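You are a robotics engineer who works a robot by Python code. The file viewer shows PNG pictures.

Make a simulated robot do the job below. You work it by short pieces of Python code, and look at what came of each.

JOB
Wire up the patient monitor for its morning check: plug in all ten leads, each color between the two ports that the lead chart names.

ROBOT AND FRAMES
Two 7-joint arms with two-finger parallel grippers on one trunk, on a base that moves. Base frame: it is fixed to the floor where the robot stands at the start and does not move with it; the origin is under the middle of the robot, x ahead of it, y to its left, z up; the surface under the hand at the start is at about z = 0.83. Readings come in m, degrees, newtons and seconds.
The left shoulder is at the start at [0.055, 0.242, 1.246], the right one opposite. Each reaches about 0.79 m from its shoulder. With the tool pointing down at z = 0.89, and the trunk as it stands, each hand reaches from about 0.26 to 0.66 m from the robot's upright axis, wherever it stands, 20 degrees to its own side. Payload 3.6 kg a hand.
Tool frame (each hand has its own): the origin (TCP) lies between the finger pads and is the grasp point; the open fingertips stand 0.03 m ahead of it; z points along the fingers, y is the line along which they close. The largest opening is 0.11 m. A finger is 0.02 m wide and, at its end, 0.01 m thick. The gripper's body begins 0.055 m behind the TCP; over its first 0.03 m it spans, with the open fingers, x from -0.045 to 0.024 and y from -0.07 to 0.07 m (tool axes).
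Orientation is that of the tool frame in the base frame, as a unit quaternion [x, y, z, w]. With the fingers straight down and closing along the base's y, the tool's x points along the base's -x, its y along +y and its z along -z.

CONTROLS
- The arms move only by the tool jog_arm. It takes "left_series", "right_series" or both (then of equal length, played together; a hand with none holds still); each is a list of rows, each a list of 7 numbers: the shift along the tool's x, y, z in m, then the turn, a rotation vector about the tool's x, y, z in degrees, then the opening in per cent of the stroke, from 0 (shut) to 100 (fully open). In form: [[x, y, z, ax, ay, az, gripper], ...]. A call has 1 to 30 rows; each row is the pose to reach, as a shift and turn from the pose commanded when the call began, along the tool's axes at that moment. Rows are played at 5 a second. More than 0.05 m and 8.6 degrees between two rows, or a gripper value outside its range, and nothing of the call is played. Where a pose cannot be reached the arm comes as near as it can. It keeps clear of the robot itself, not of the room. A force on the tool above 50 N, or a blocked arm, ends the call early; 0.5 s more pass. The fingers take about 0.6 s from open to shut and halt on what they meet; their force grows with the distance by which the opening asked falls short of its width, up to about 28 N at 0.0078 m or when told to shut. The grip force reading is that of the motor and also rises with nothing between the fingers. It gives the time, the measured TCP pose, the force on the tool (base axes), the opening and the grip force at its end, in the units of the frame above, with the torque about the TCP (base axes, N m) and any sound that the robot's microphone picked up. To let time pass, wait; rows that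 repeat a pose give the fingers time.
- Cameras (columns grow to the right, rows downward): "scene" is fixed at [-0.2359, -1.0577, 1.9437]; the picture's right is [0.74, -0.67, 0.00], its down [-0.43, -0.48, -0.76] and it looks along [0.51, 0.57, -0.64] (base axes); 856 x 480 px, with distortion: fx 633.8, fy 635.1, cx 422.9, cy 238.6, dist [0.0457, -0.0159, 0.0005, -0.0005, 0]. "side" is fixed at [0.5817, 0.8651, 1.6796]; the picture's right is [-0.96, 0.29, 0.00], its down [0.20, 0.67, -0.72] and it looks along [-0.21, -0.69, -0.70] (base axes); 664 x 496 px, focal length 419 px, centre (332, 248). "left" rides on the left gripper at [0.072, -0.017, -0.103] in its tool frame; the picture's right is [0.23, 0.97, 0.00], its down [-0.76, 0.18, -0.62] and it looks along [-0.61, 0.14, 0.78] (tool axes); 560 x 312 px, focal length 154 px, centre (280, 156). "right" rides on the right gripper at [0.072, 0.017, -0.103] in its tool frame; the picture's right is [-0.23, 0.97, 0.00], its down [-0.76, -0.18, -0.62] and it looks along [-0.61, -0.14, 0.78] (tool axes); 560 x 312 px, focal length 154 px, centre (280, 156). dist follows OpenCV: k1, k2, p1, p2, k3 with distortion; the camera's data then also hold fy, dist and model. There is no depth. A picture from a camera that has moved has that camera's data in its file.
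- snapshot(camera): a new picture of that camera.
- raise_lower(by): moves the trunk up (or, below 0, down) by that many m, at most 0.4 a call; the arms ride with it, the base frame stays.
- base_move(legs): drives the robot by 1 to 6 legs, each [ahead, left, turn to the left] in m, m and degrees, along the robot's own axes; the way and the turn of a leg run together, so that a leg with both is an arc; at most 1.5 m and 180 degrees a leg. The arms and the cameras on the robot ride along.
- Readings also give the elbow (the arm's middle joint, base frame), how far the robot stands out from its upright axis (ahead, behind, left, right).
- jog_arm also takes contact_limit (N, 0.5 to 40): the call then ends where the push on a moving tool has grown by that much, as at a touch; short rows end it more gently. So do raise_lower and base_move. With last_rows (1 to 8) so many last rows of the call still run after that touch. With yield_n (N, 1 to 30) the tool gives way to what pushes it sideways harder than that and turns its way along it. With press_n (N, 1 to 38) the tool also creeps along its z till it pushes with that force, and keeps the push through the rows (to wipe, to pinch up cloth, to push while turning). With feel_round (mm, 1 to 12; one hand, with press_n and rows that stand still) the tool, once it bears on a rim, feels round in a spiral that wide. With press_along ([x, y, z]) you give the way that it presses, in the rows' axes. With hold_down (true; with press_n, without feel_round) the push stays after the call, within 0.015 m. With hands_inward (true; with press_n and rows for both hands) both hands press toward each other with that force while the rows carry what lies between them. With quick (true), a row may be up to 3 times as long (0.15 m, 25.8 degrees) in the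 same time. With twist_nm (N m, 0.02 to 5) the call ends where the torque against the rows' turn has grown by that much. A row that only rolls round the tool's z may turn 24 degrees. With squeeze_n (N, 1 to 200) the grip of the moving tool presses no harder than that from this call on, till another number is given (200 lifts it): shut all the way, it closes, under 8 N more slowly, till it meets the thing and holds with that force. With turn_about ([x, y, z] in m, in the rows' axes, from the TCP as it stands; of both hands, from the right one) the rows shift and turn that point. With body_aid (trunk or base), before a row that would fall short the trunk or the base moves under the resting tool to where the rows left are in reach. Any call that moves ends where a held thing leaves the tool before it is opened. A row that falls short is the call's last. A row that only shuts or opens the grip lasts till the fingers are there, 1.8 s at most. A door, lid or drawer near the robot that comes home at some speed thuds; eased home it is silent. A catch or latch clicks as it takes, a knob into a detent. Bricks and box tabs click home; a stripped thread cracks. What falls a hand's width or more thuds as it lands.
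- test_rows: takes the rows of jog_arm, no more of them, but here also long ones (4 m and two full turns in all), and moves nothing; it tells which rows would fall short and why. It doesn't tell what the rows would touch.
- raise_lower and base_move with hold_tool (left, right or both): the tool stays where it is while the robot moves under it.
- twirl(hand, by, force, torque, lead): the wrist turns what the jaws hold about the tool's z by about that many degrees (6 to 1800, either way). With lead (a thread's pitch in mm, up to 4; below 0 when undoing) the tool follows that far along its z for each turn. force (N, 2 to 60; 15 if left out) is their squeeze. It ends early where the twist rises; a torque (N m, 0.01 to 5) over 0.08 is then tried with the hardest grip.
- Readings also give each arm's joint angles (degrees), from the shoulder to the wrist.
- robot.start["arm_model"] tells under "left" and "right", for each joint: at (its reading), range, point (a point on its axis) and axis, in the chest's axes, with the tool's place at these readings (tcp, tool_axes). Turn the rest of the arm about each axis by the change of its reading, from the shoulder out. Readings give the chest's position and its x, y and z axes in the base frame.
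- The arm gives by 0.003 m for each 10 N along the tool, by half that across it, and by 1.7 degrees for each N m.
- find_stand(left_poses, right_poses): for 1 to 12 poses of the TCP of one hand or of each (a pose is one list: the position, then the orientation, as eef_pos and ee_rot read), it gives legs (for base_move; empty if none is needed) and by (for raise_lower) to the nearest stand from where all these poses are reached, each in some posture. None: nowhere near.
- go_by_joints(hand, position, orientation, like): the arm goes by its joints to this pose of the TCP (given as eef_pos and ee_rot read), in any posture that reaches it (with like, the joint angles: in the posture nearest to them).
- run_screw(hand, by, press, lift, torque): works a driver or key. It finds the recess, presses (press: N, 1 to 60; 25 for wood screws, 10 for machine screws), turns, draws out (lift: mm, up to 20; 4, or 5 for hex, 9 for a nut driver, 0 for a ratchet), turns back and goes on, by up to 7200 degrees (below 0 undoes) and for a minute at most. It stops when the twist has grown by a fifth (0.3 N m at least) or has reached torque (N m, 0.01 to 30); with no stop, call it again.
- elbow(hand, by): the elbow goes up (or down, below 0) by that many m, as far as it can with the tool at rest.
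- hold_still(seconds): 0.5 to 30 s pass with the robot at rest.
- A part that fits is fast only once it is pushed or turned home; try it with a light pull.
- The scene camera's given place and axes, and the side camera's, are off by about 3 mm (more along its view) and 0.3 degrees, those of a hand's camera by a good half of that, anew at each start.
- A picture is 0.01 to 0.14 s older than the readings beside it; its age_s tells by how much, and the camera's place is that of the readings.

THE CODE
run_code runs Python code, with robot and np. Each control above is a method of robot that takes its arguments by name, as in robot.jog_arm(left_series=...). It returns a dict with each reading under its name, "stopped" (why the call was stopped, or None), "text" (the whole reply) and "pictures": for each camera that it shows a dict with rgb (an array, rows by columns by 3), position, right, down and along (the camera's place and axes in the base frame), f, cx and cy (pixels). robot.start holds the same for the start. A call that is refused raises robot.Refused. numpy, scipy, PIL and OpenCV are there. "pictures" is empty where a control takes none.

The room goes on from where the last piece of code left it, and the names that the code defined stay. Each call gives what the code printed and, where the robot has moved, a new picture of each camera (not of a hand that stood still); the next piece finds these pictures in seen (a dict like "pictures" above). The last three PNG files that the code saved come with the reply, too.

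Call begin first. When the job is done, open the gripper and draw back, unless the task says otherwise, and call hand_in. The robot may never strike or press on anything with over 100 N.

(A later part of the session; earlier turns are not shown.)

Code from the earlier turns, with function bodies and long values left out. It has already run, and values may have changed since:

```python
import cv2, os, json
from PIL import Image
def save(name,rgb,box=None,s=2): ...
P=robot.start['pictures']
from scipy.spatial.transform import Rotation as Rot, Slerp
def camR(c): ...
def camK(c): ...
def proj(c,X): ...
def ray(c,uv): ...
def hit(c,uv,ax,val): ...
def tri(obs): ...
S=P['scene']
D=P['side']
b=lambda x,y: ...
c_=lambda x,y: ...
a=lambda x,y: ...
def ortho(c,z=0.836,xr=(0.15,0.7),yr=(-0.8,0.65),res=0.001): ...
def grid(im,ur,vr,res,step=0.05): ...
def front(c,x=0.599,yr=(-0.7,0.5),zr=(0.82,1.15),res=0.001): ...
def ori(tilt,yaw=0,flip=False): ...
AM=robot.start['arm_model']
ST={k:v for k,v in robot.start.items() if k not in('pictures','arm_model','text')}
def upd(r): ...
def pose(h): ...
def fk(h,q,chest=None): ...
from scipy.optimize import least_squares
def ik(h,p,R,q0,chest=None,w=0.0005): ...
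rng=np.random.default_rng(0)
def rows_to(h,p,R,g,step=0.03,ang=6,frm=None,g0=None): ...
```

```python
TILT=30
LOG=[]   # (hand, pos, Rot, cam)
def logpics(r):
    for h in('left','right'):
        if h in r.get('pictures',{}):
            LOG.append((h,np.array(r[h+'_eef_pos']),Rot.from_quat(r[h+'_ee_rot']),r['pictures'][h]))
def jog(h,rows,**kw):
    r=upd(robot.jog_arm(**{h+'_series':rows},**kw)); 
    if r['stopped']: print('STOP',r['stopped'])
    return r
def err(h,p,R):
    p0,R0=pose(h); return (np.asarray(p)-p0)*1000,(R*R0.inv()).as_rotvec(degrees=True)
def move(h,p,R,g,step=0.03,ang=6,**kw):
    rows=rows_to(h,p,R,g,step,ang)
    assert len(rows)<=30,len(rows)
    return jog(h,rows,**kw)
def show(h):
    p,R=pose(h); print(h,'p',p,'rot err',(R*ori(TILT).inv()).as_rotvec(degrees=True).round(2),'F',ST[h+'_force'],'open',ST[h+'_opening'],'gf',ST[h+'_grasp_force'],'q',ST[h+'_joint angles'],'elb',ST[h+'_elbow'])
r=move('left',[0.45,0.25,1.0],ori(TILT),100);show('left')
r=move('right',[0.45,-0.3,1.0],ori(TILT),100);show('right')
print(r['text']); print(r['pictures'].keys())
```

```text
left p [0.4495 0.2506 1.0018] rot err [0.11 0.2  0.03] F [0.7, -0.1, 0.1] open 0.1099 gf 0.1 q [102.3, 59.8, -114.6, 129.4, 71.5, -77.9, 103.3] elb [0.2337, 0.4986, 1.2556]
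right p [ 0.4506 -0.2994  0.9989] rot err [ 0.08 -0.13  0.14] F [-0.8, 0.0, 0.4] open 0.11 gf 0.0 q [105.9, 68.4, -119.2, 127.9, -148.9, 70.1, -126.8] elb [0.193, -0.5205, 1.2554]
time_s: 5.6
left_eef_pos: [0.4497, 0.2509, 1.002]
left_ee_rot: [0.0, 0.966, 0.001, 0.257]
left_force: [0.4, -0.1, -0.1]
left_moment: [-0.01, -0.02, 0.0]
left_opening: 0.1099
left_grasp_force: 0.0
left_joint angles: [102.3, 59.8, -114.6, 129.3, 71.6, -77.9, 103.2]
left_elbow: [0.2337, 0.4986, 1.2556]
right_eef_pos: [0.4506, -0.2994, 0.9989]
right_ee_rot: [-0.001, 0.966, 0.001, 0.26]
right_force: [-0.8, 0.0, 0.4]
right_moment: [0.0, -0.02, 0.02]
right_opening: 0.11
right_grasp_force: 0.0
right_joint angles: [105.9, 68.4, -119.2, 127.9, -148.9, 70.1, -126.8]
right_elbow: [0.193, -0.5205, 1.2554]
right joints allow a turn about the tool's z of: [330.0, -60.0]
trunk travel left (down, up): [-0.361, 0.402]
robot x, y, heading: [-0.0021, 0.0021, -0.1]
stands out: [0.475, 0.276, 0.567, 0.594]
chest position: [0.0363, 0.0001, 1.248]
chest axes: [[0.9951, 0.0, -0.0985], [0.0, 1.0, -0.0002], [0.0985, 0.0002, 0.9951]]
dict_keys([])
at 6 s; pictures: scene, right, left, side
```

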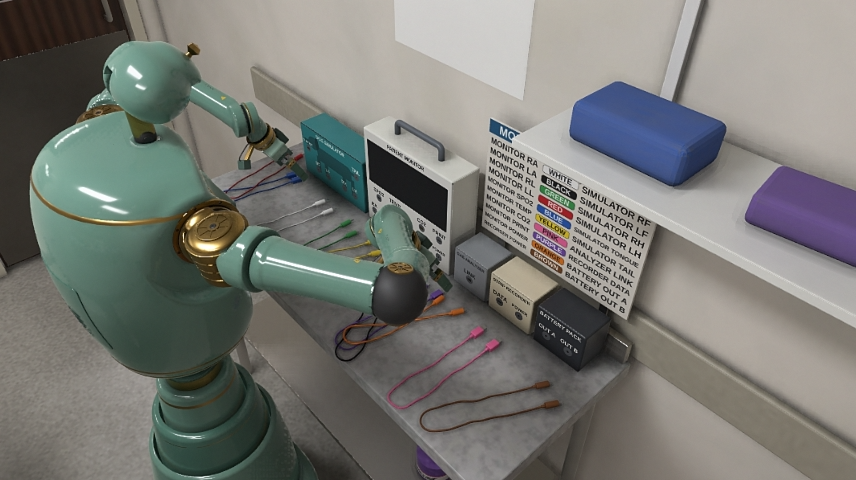

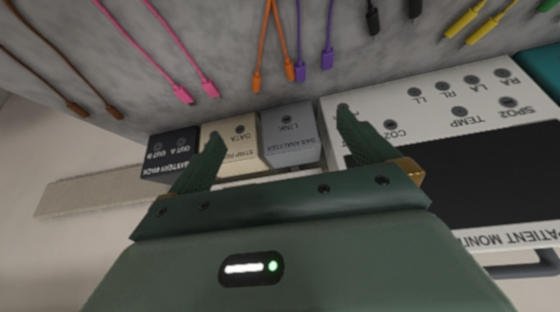

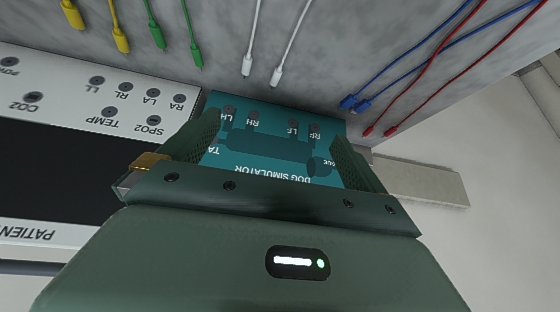

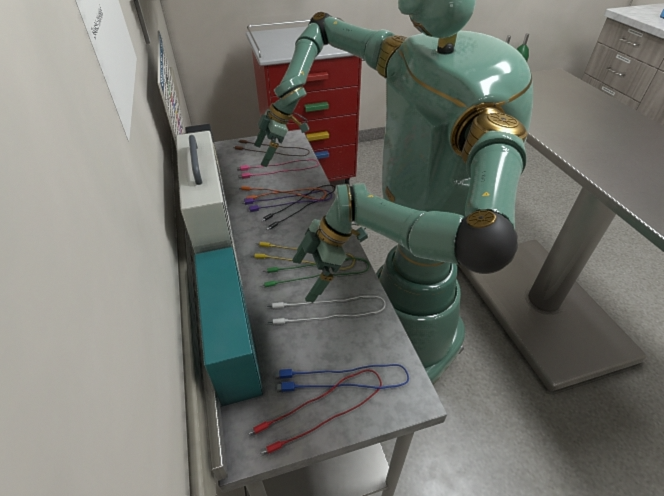

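```python
def snap(cam):
    r=upd(robot.snapshot(camera=cam)); c=r['pictures'][cam]
    if cam in('left','right'):
        c=dict(c); c['h']=cam; c['tp'],c['tR']=pose(cam); LOG.append(c)
    return c
def up(c,s=2,box=None):
    im=np.asarray(c['rgb']).astype(np.uint8)
    if box: im=im[box[1]:box[3],box[0]:box[2]]
    return cv2.resize(im[::-1,::-1],None,fx=s,fy=s,interpolation=cv2.INTER_CUBIC)
move('right',[0.47,-0.48,0.98],ori(TILT),100)
SV=[]
for y,z in ((0.36,0.94),(0.31,0.90),(0.19,0.90),(0.15,0.94),(0.05,0.94),(0.03,0.90)):
    move('left',[0.535,y,z],ori(TILT),100); SV.append(snap('left')); show('left')
Image.fromarray(np.vstack([up(c,2.5,(0,0,560,200)) for c in SV[:3]])).save('a.png')
Image.fromarray(np.vstack([up(c,2.5,(0,0,560,200)) for c in SV[3:]])).save('b.png')
for c in SV[:3]: print(c['tR'].inv().apply(c['position']-c['tp']),c['tR'].inv().apply(c['along']))
```

```text
left p [0.5341 0.3597 0.939 ] rot err [-0.22 -0.27 -0.06] F [0.1, 0.9, 0.4] open 0.1099 gf 0.1 q [94.5, 62.2, -115.7, 101.2, 69.3, -50.9, 71.0] elb [0.2245, 0.5065, 1.2301]
left p [0.5368 0.3099 0.8991] rot err [-0.14 -0.27  0.08] F [0.4, -0.2, 0.7] open 0.1099 gf 0.1 q [87.7, 54.1, -114.2, 99.3, 60.7, -52.2, 83.1] elb [0.2543, 0.4822, 1.2083]
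left p [0.5347 0.1905 0.9007] rot err [0.33 0.34 0.09] F [0.5, -0.2, 0.3] open 0.1099 gf 0.0 q [87.7, 38.2, -113.3, 100.8, 62.2, -66.1, 102.0] elb [0.3138, 0.4152, 1.1962]
left p [0.5349 0.1496 0.9415] rot err [ 0.06 -0.13 -0.22] F [-0.6, 0.0, 0.8] open 0.1099 gf 0.0 q [91.4, 33.9, -110.9, 103.0, 68.7, -73.0, 105.5] elb [0.3258, 0.3938, 1.2174]
left p [0.536  0.0471 0.9387] rot err [ 0.28 -0.02 -0.16] F [0.1, -0.5, -0.6] open 0.1099 gf 0.0 q [91.1, 16.8, -110.3, 93.8, 73.6, -78.3, 113.6] elb [0.3598, 0.3055, 1.2104]
left p [0.5339 0.0322 0.8984] rot err [-0.28 -0.02  0.16] F [0.1, -0.3, 0.2] open 0.1099 gf 0.0 q [85.8, 12.9, -111.0, 87.9, 68.8, -75.8, 114.3] elb [0.3577, 0.2851, 1.1817]
[ 0.0728 -0.0178 -0.1033] [-0.6049  0.1437  0.7833]
[ 0.0715 -0.0166 -0.1029] [-0.6051  0.1416  0.7835]
[ 0.072  -0.0172 -0.1035] [-0.6066  0.144   0.7819]
at 15 s; pictures: scene, right, left, side, a.png, b.png
```

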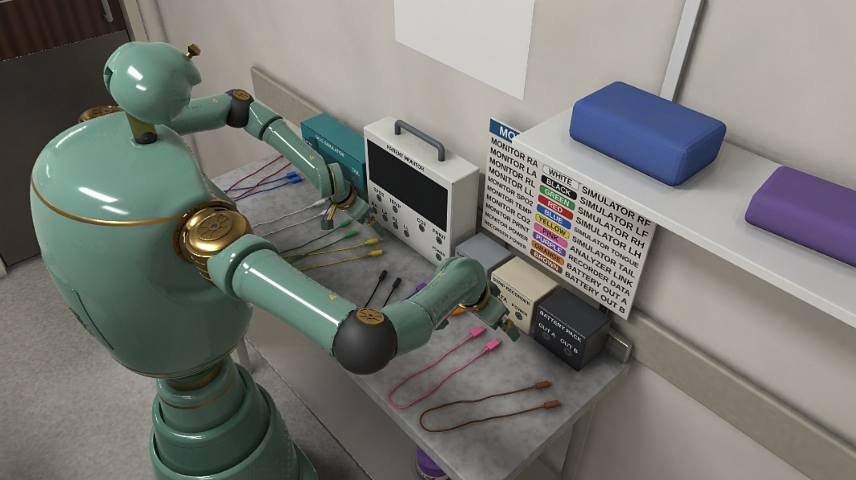

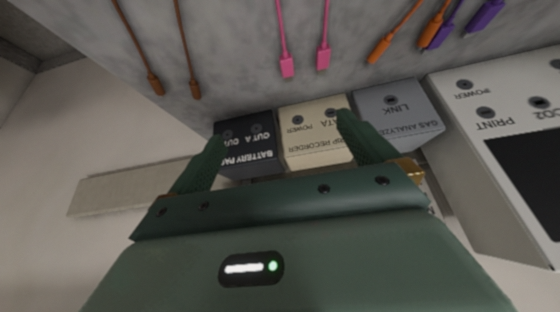

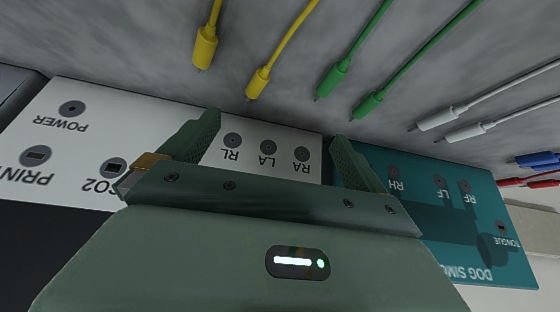

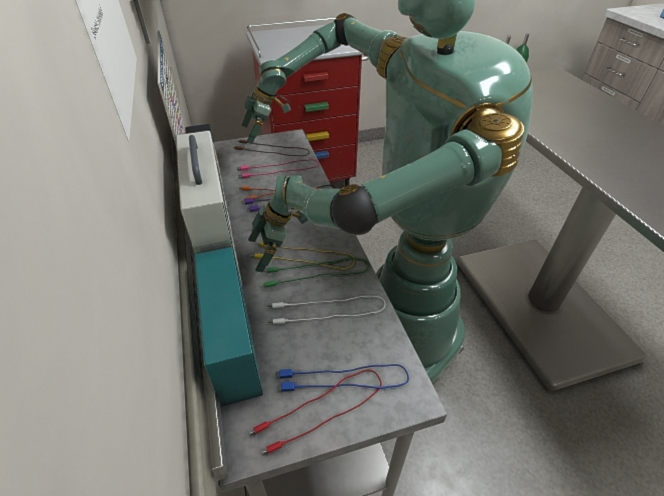

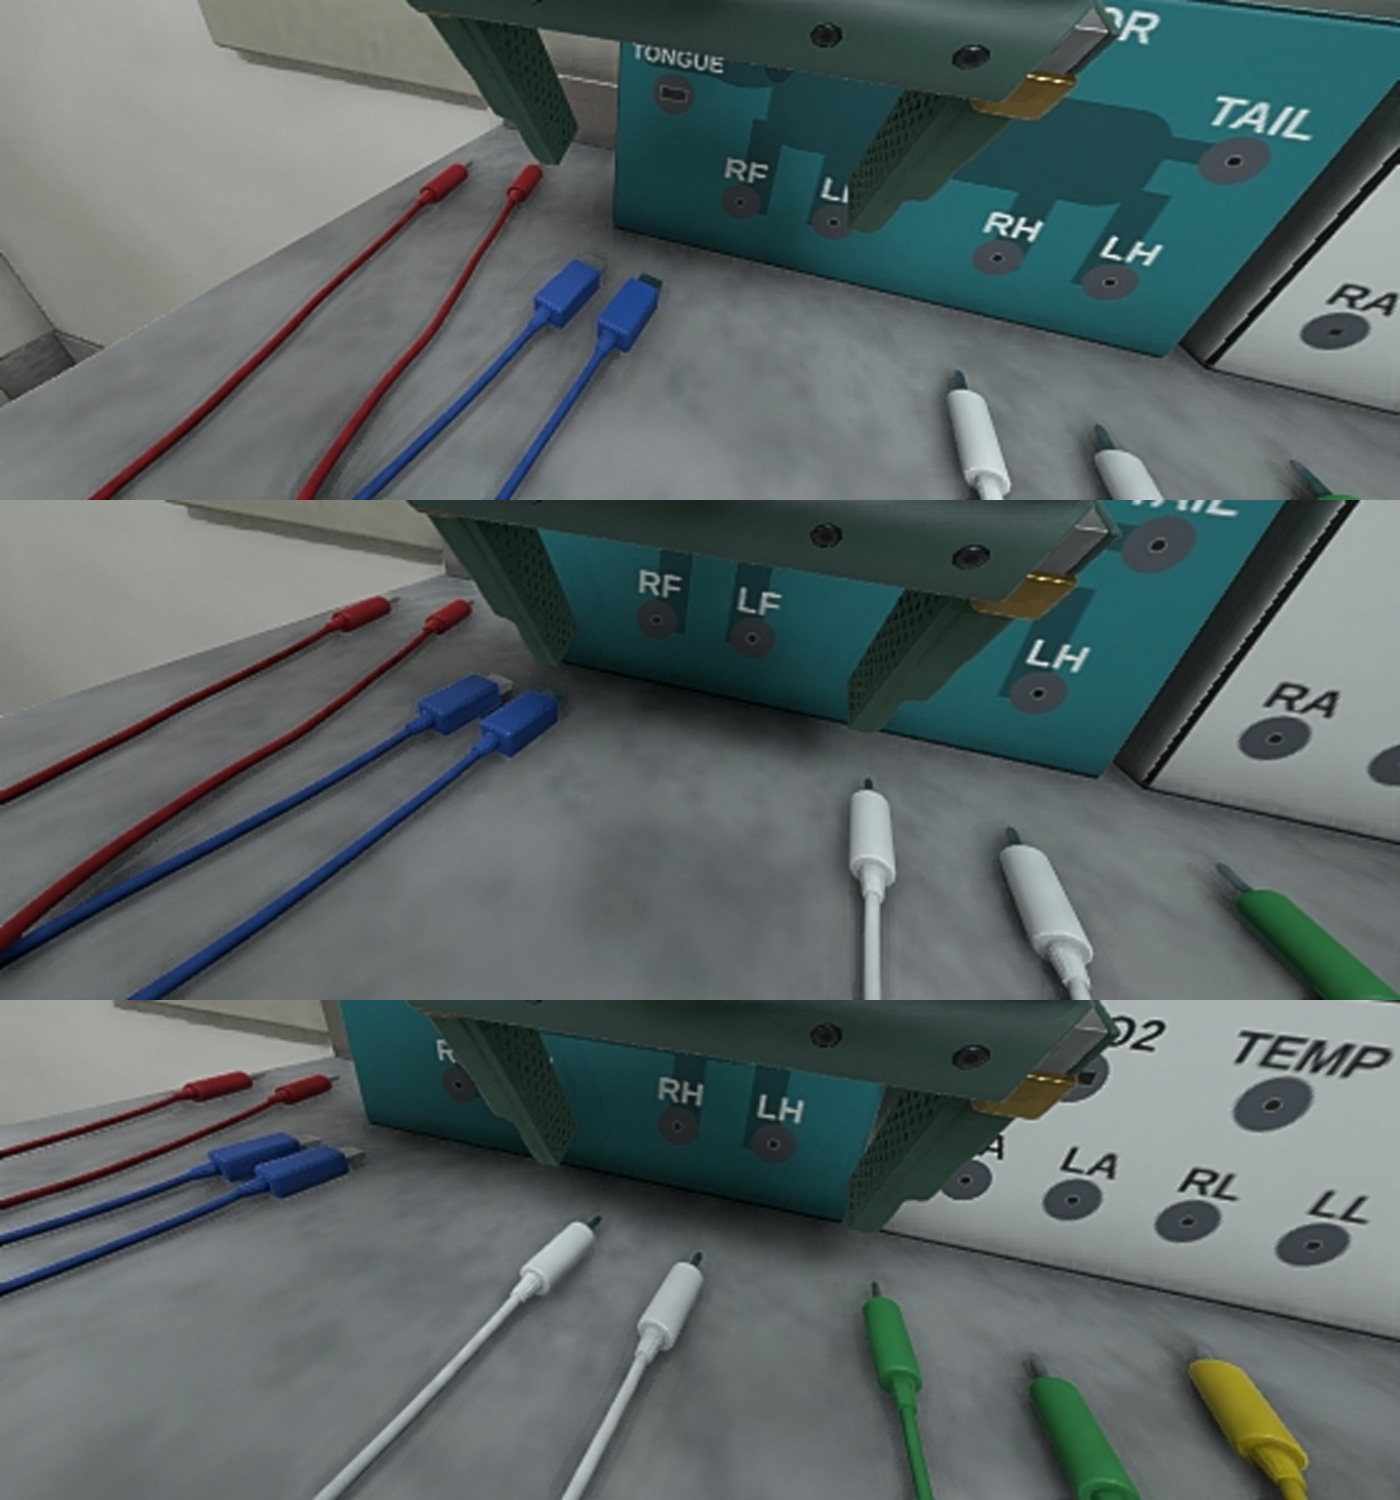

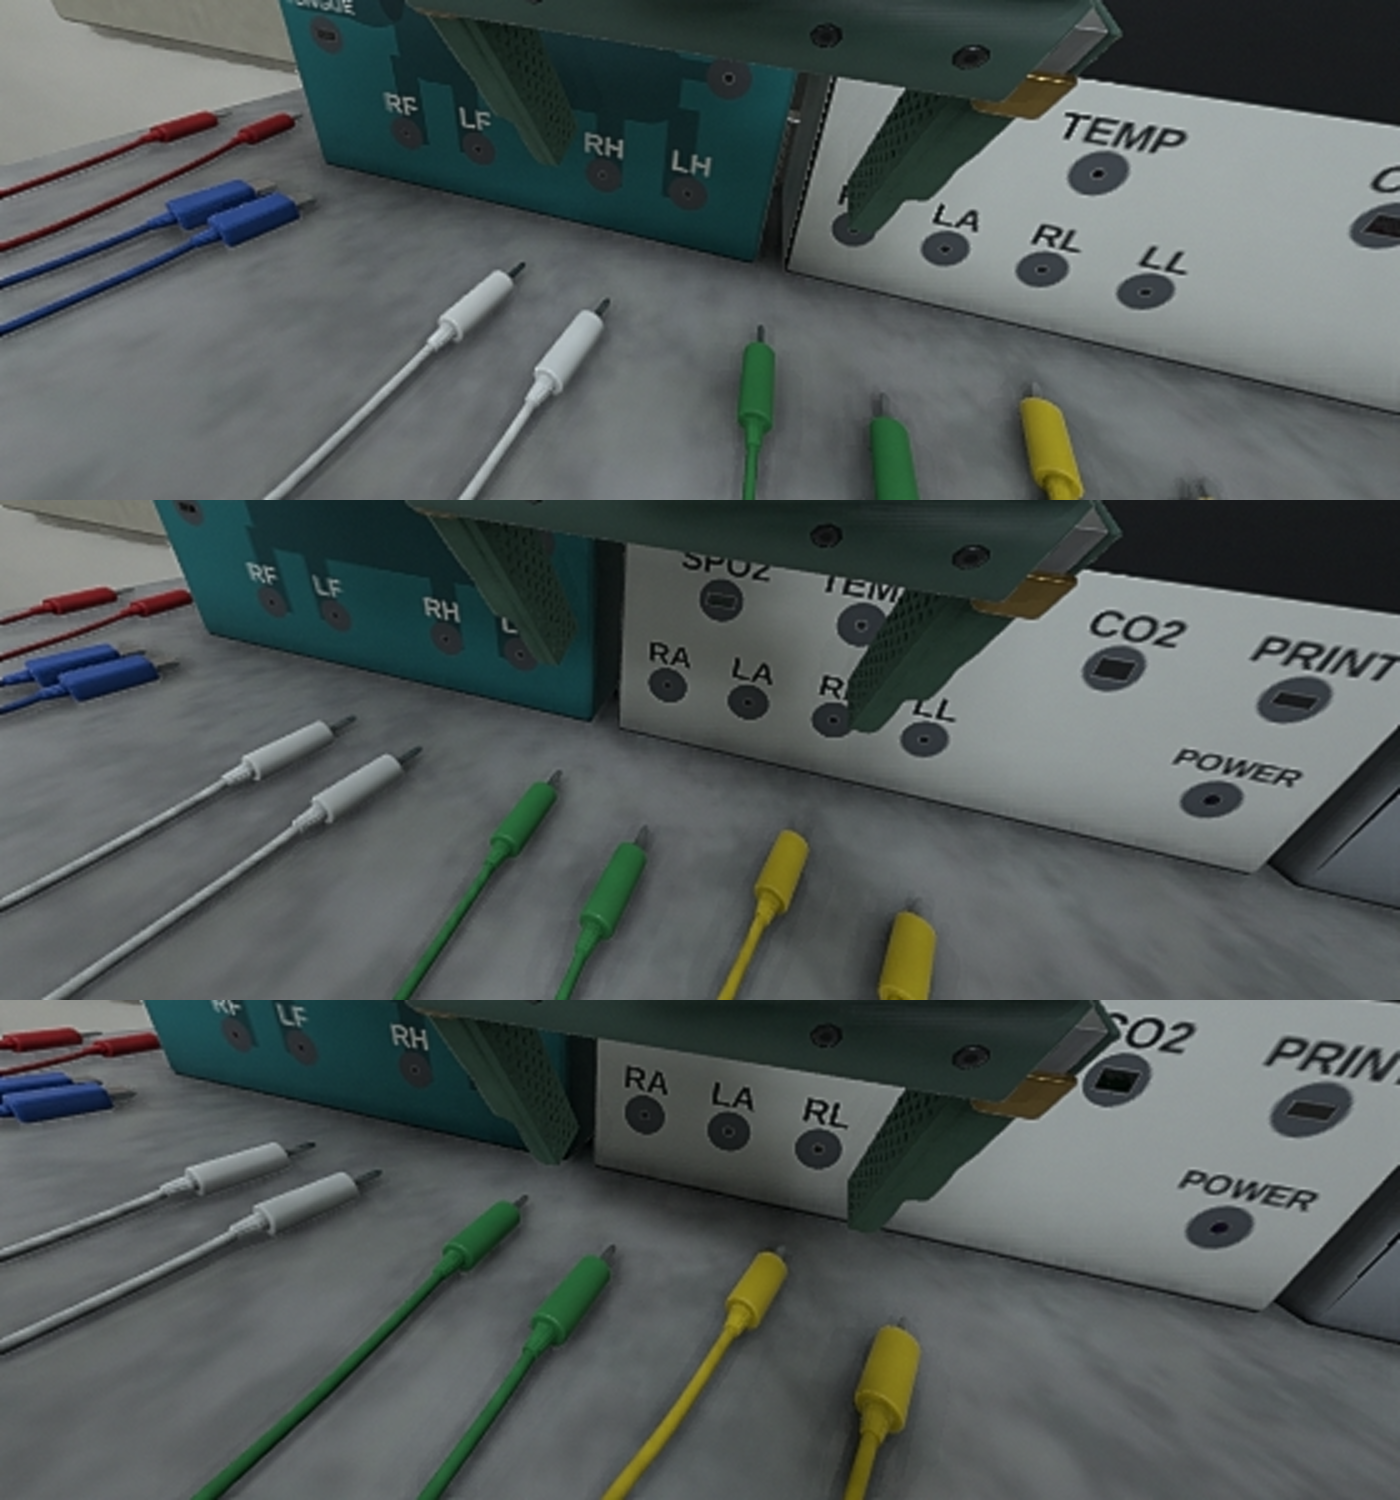

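```python
for x,y,z,t,yw in ((0.53,0.06,0.96,45,20),(0.52,0.15,0.95,15,-20),(0.53,0.28,0.96,45,-15),(0.52,0.30,0.95,15,25),(0.535,0.33,0.97,30,0),(0.535,-0.04,0.96,30,0),(0.535,-0.13,0.94,30,0),(0.535,-0.14,0.90,30,0)):
    move('left',[x,y,z],ori(t,yw),100); SV.append(snap('left')); 
show('left')
move('left',[0.48,0.0,0.98],ori(30),100);move('left',[0.46,0.3,1.0],ori(30),100)
SR=[]
for x,y,z,t,yw in ((0.535,-0.57,0.94,30,0),(0.535,-0.57,0.90,30,0),(0.535,-0.43,0.90,30,0),(0.52,-0.45,0.94,15,-25),(0.53,-0.40,0.95,45,15),(0.535,-0.32,0.90,30,0),(0.52,-0.25,0.94,15,20),(0.53,-0.2,0.96,45,-15),(0.535,-0.17,0.94,30,0),(0.535,-0.16,0.90,30,0),(0.535,-0.05,0.94,30,0)):
    rows=rows_to('right',[x,y,z],ori(t,yw),100)
    tt=robot.test_rows(right_series=rows)['text']
    if 'every row' not in tt: print(y,tt); continue
    move('right',[x,y,z],ori(t,yw),100); SR.append(snap('right')); show('right')
move('right',[0.47,-0.3,0.98],ori(30),100)
Image.fromarray(np.vstack([up(c,2.5,(0,0,560,200)) for c in SV[-3:]])).save('a.png')
Image.fromarray(np.vstack([up(c,2.5,(0,0,560,200)) for c in (SR[1],SR[2],SR[5])])).save('b.png')
```

```text
left p [ 0.5343 -0.1408  0.899 ] rot err [-0.27 -0.02 -0.31] F [-0.1, 0.2, -0.2] open 0.1099 gf 0.0 q [76.8, -19.1, -102.3, 48.7, 71.4, -78.6, 103.9] elb [0.3251, 0.1117, 1.1522]
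-0.57 right hand would fall short: row 3, 4 (row 3: joint 3, 7 at its end (1 is at the shoulder); short by 0.027 m and 0.0 degrees; another posture of the arm reaches the last pose; with body_aid the robot looks for a place from which the rows are in reach)
-0.57 right hand would fall short: row 3, 4, 5 (row 3: joint 3, 7 at its end (1 is at the shoulder); short by 0.005 m and 0.0 degrees; another posture of the arm reaches the last pose; with body_aid the robot looks for a place from which the rows are in reach)
right p [ 0.5337 -0.4311  0.8996] rot err [ 0.11 -0.02  0.03] F [0.1, -0.1, -0.7] open 0.11 gf 0.0 q [93.3, 64.2, -121.8, 90.0, -125.8, 36.3, -144.0] elb [0.2099, -0.5123, 1.2267]
right p [ 0.5218 -0.4495  0.9399] rot err [  3.42  14.81 -24.86] F [0.1, 0.8, 0.5] open 0.11 gf 0.0 q [101.5, 61.3, -121.8, 86.3, -115.8, 63.5, -141.9] elb [0.2266, -0.5062, 1.2495]
right p [ 0.5299 -0.3989  0.9494] rot err [  1.54 -14.72  14.73] F [0.0, -0.1, 0.4] open 0.11 gf 0.1 q [93.2, 72.9, -117.8, 101.3, -137.7, 23.7, -142.2] elb [0.174, -0.5339, 1.2266]
right p [ 0.5365 -0.3185  0.9001] rot err [-0.22 -0.13 -0.06] F [-0.8, -0.7, -0.3] open 0.11 gf 0.0 q [90.1, 54.9, -116.8, 99.7, -145.8, 50.9, -124.3] elb [0.2531, -0.48, 1.2125]
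right p [ 0.5194 -0.2505  0.9398] rot err [-2.16 14.79 20.11] F [-0.4, 0.1, -1.3] open 0.11 gf 0.2 q [100.5, 46.9, -119.6, 98.6, -115.9, 59.3, -159.9] elb [0.2846, -0.45, 1.2512]
right p [ 0.5309 -0.2007  0.9597] rot err [ -2.24 -14.98 -14.8 ] F [-0.3, -0.6, 0.2] open 0.11 gf 0.1 q [112.3, 22.8, -144.0, 111.4, -164.3, 71.9, -68.1] elb [0.3429, -0.3456, 1.3103]
right p [ 0.5354 -0.1695  0.9406] rot err [0.   0.09 0.  ] F [0.1, 0.2, 0.6] open 0.11 gf 0.0 q [107.8, 28.5, -133.6, 104.2, -142.3, 55.6, -97.6] elb [0.3389, -0.3719, 1.2871]
right p [ 0.5353 -0.1609  0.8988] rot err [-0.11 -0.02 -0.03] F [0.7, 0.0, 0.2] open 0.11 gf 0.1 q [101.2, 25.8, -133.5, 99.6, -147.2, 54.6, -93.9] elb [0.3464, -0.358, 1.2547]
right p [ 0.5337 -0.0522  0.9403] rot err [ 0.   -0.02  0.  ] F [0.2, -1.0, 0.4] open 0.11 gf 0.1 q [103.8, 10.5, -127.3, 94.5, -138.0, 63.4, -95.5] elb [0.3684, -0.2787, 1.272]
at 50 s; pictures: scene, right, left, side, a.png, b.png
```

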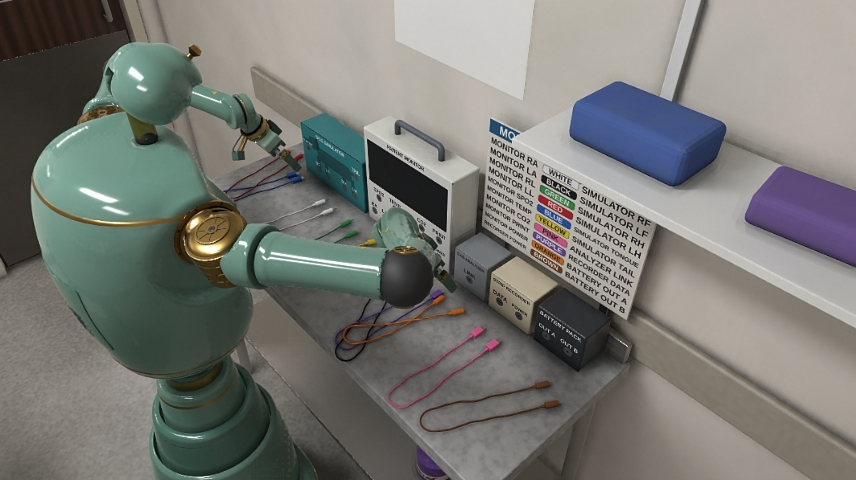

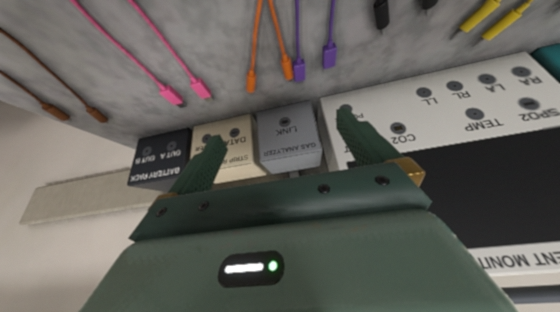

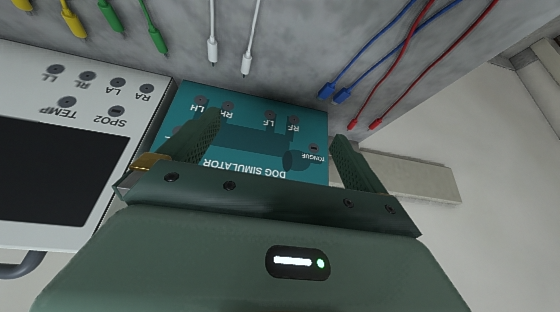

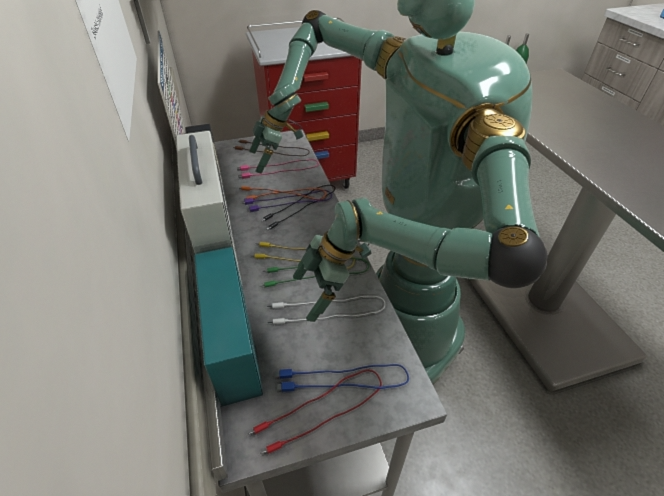

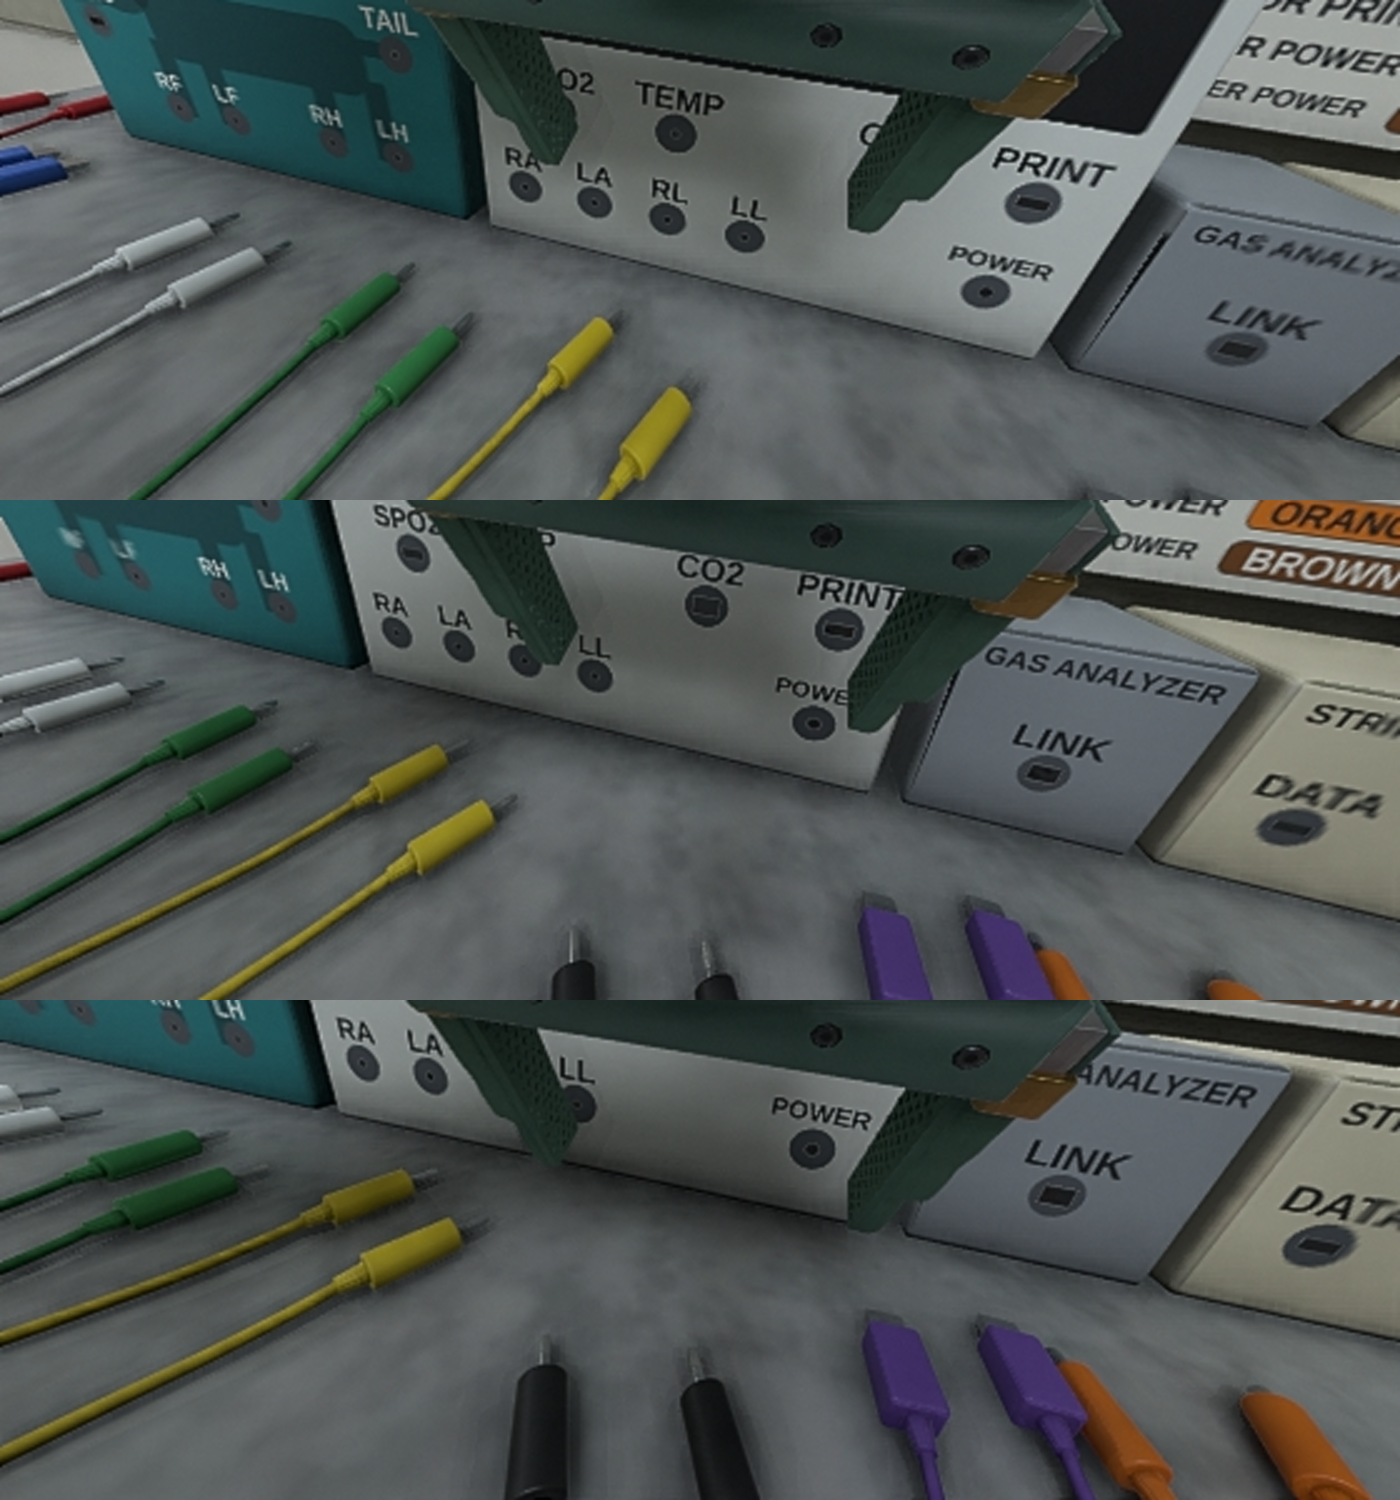

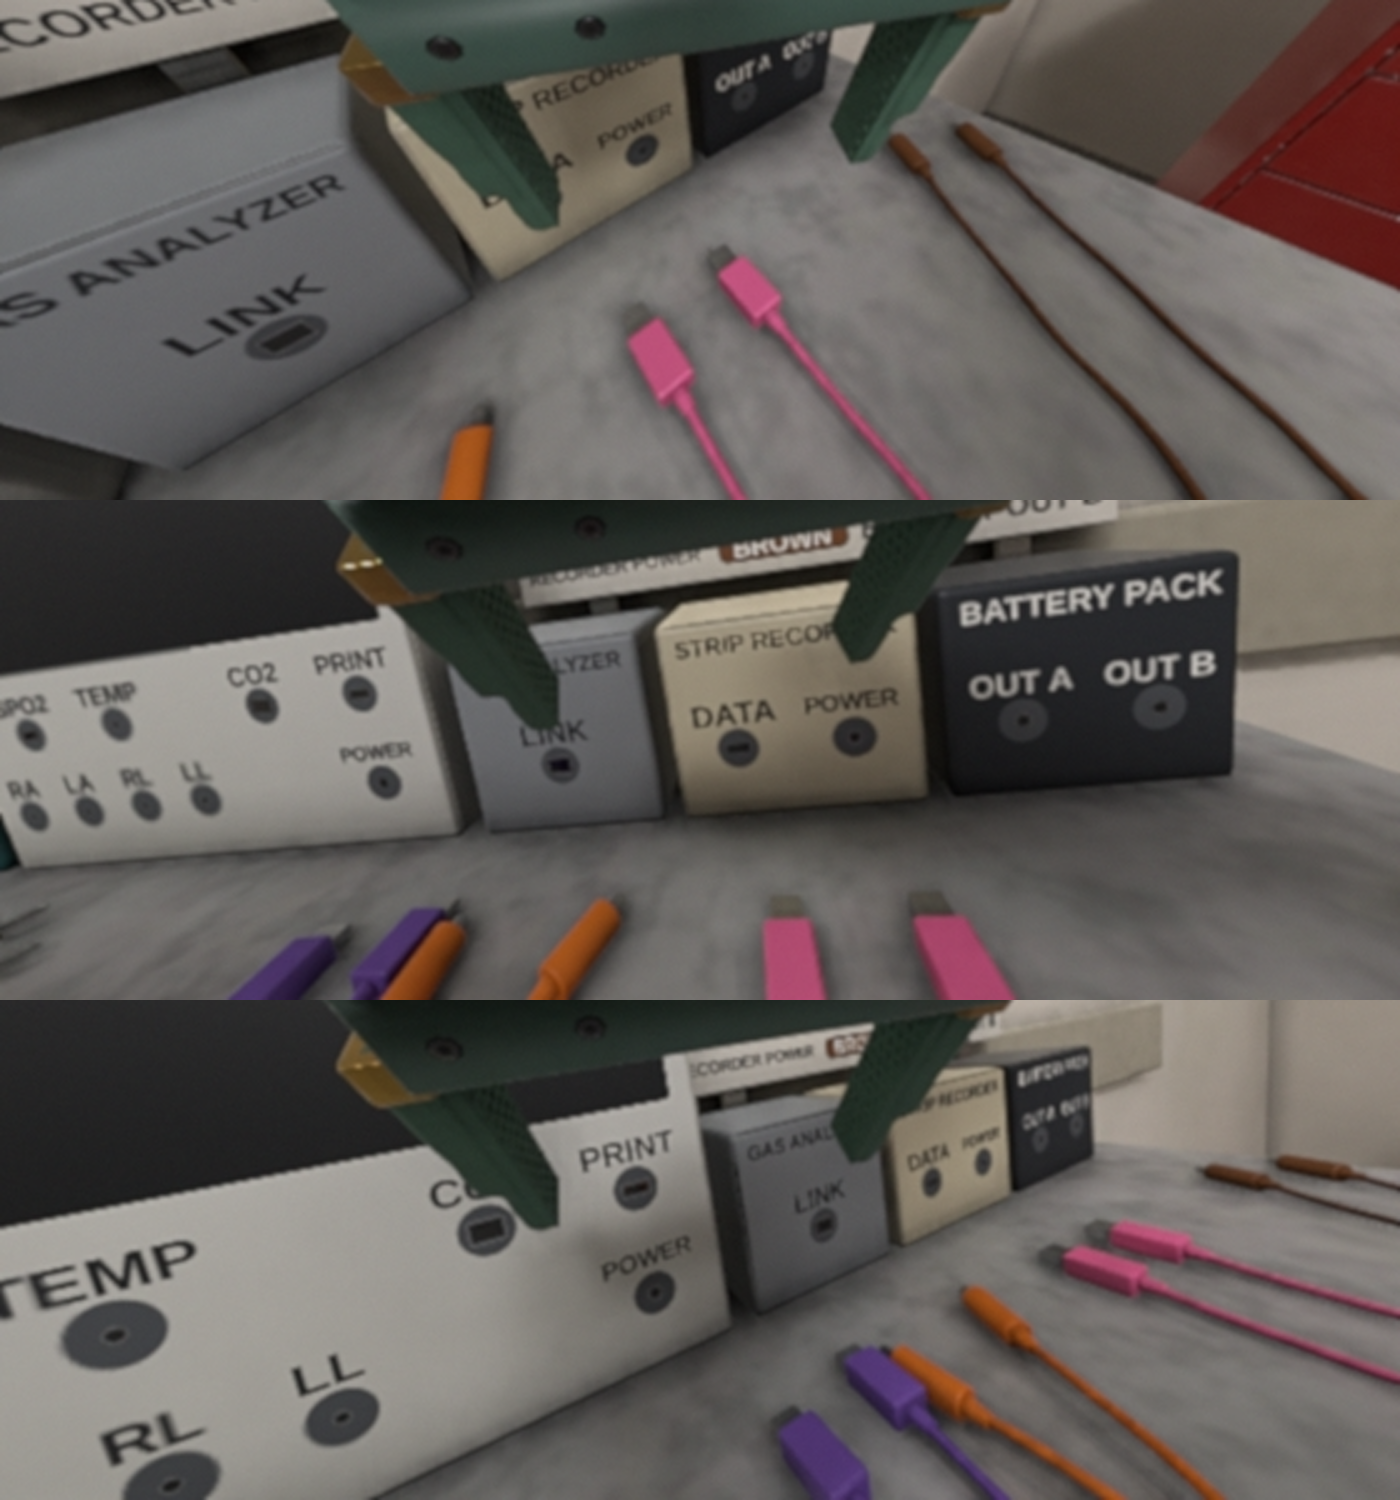

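```python
PORT={k:np.array([0.599,y,z]) for k,(y,z) in dict(TONGUE=(0.383,0.924),RF=(0.338,0.868),LF=(0.29,0.868),RH=(0.21,0.868),LH=(0.163,0.868),TAIL=(0.15,0.938),RA=(0.073,.868),LA=(.027,.868),RL=(-.018,.868),LL=(-.063,.868),SPO2=(.05,.924),TEMP=(-.018,.924),CO2=(-.123,.924),PRINT=(-.188,.924),POWER=(-.188,.868),LINK=(-.299,.868),DATA=(-.399,.868),RPOWER=(-.458,.868),A=(-.539,.868),B=(-.599,.868)).items()}
MOUNT={'left':np.zeros(6),'right':np.zeros(6)}
FOC={'left':1.,'right':1.}
def cal(c,m=None,fs=None):
    h=c['h']; m=MOUNT[h] if m is None else m; fs=FOC[h] if fs is None else fs
    R=camR(c); d=dict(c); d['position']=np.asarray(c['position'])+R.T@m[:3]
    R2=Rot.from_rotvec(m[3:]).as_matrix()@R
    d['right'],d['down'],d['along']=R2; d['f']=c['f']*fs
    return d
def patch(c,X,half=0.02,res=0.0002):
    n=int(round(half/res)); t=np.arange(-n,n+1)*res
    Z,Y=np.meshgrid(X[2]-t,X[1]-t,indexing='ij')
    uv=(proj(c,np.stack([np.full(Z.shape,X[0]),Y,Z],-1))-0.5).astype(np.float32)
    return cv2.remap(np.asarray(c['rgb']).astype(np.uint8),uv[...,0],uv[...,1],cv2.INTER_CUBIC)
from scipy.ndimage import map_coordinates
def finddisc(c,X,r=0.011,res=0.0002,sr=0.006):
    im=patch(c,X,0.02,res).astype(np.float32); n=im.shape[0]//2
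    g=cv2.GaussianBlur(im,(0,0),1.5)
    gx=cv2.Sobel(g,cv2.CV_32F,1,0)/8; gy=cv2.Sobel(g,cv2.CV_32F,0,1)/8
    mag=np.sqrt((gx**2+gy**2).sum(2))
    k=np.zeros((2*int(r/res)+5,)*2,np.float32); cv2.circle(k,(k.shape[0]//2,)*2,int(r/res),1,2)
    sc=cv2.filter2D(np.sqrt(mag),-1,k); s=int(sr/res)
    sub=sc[n-s:n+s+1,n-s:n+s+1]; iy,ix=np.unravel_index(sub.argmax(),sub.shape); cx,cy=ix+n-s,iy+n-s
    th=np.linspace(0,2*np.pi,72,endpoint=False); rr=np.arange(r/res-9,r/res+9.1,0.5); R_=r/res
    for it in range(2):
        xs=cx+np.outer(np.cos(th),rr); ys=cy+np.outer(np.sin(th),rr)
        pr=np.stack([map_coordinates(g[...,ch],[ys,xs],order=1) for ch in range(3)],-1)
        d=np.linalg.norm(np.gradient(pr,axis=1),axis=2); w=np.maximum(d-0.6*d.max(1,keepdims=True),0)
        re=(w*rr).sum(1)/(w.sum(1)+1e-9); px=cx+re*np.cos(th); py=cy+re*np.sin(th)
        f=lambda v:np.hypot(px-v[0],py-v[1])-v[2]
        s_=least_squares(f,[cx,cy,R_],loss='cauchy',f_scale=1.0); cx,cy,R_=s_.x
    q=np.mean(np.abs(s_.fun)<1.8)
    return np.array([X[0],X[1]-(cx-n)*res,X[2]-(cy-n)*res]),R_*res,q,im.astype(np.uint8),(cx,cy,R_)
def gripmask(h):
    A=np.stack([c['rgb'] for c in (SV if h=='left' else SR)]).astype(float)
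    m=np.zeros((312,560),np.uint8)
    if h=='left': pts=[(0,312),(100,205),(112,180),(135,152),(160,148),(186,116),(208,104),(224,108),(224,135),(205,165),(338,183),(326,148),(336,131),(350,138),(395,190),(425,235),(480,312)]
    else: pts=[(560-x,y) for x,y in [(0,312),(100,205),(112,180),(135,152),(160,148),(186,116),(208,104),(224,108),(224,135),(205,165),(338,183),(326,148),(336,131),(350,138),(395,190),(425,235),(480,312)]]
    cv2.fillPoly(m,[np.array(pts)],1); return m
GM={h:gripmask(h) for h in('left','right')}
def visible(c,X,r=0.011):
    th=np.linspace(0,6.28,12); uv=proj(c,X+r*np.stack([0*th,np.cos(th),np.sin(th)],1))
    if (uv<3).any() or (uv[:,0]>556).any() or (uv[:,1]>308).any(): return False
    if np.ptp(uv[:,0])<11 or np.ptp(uv[:,1])<11: return False
    return GM[c['h']][uv[:,1].astype(int),uv[:,0].astype(int)].sum()<=1
def collect(views,r=0.011):
    obs=[];tiles=[]
    for i,c in enumerate(views):
        cc=cal(c)
        for k,X in PORT.items():
            if not visible(cc,X): continue
            Y,R_,q,im,(cx,cy,rp)=finddisc(cc,X,r)
            ok=q>0.6 and abs(R_-r)<0.0008
            if ok: obs.append((i,k,proj(cc,Y),R_,q))
            im=im.copy();cv2.circle(im,(int(cx),int(cy)),int(rp),(0,255,0) if ok else (255,0,0),1);cv2.putText(im,'%d %s %.1f'%(i,k,R_*1000),(2,195),0,0.6,(255,255,0),1)
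            tiles.append(cv2.resize(im,(110,110),interpolation=cv2.INTER_AREA))
    return obs,tiles
def sheet(tiles,nc=13):
    tiles=list(tiles)+[np.zeros_like(tiles[0])]*(-len(tiles)%nc)
    return np.vstack([np.hstack(tiles[i:i+nc]) for i in range(0,len(tiles),nc)])
VIEWS=SV+SR
obs,tiles=collect(VIEWS)
print(len(obs),len(tiles),np.median([o[3] for o in obs]))
Image.fromarray(sheet(tiles)).save('a.png')
```

```text
142 186 0.01091096091558063
at 50 s; pictures: a.png
```

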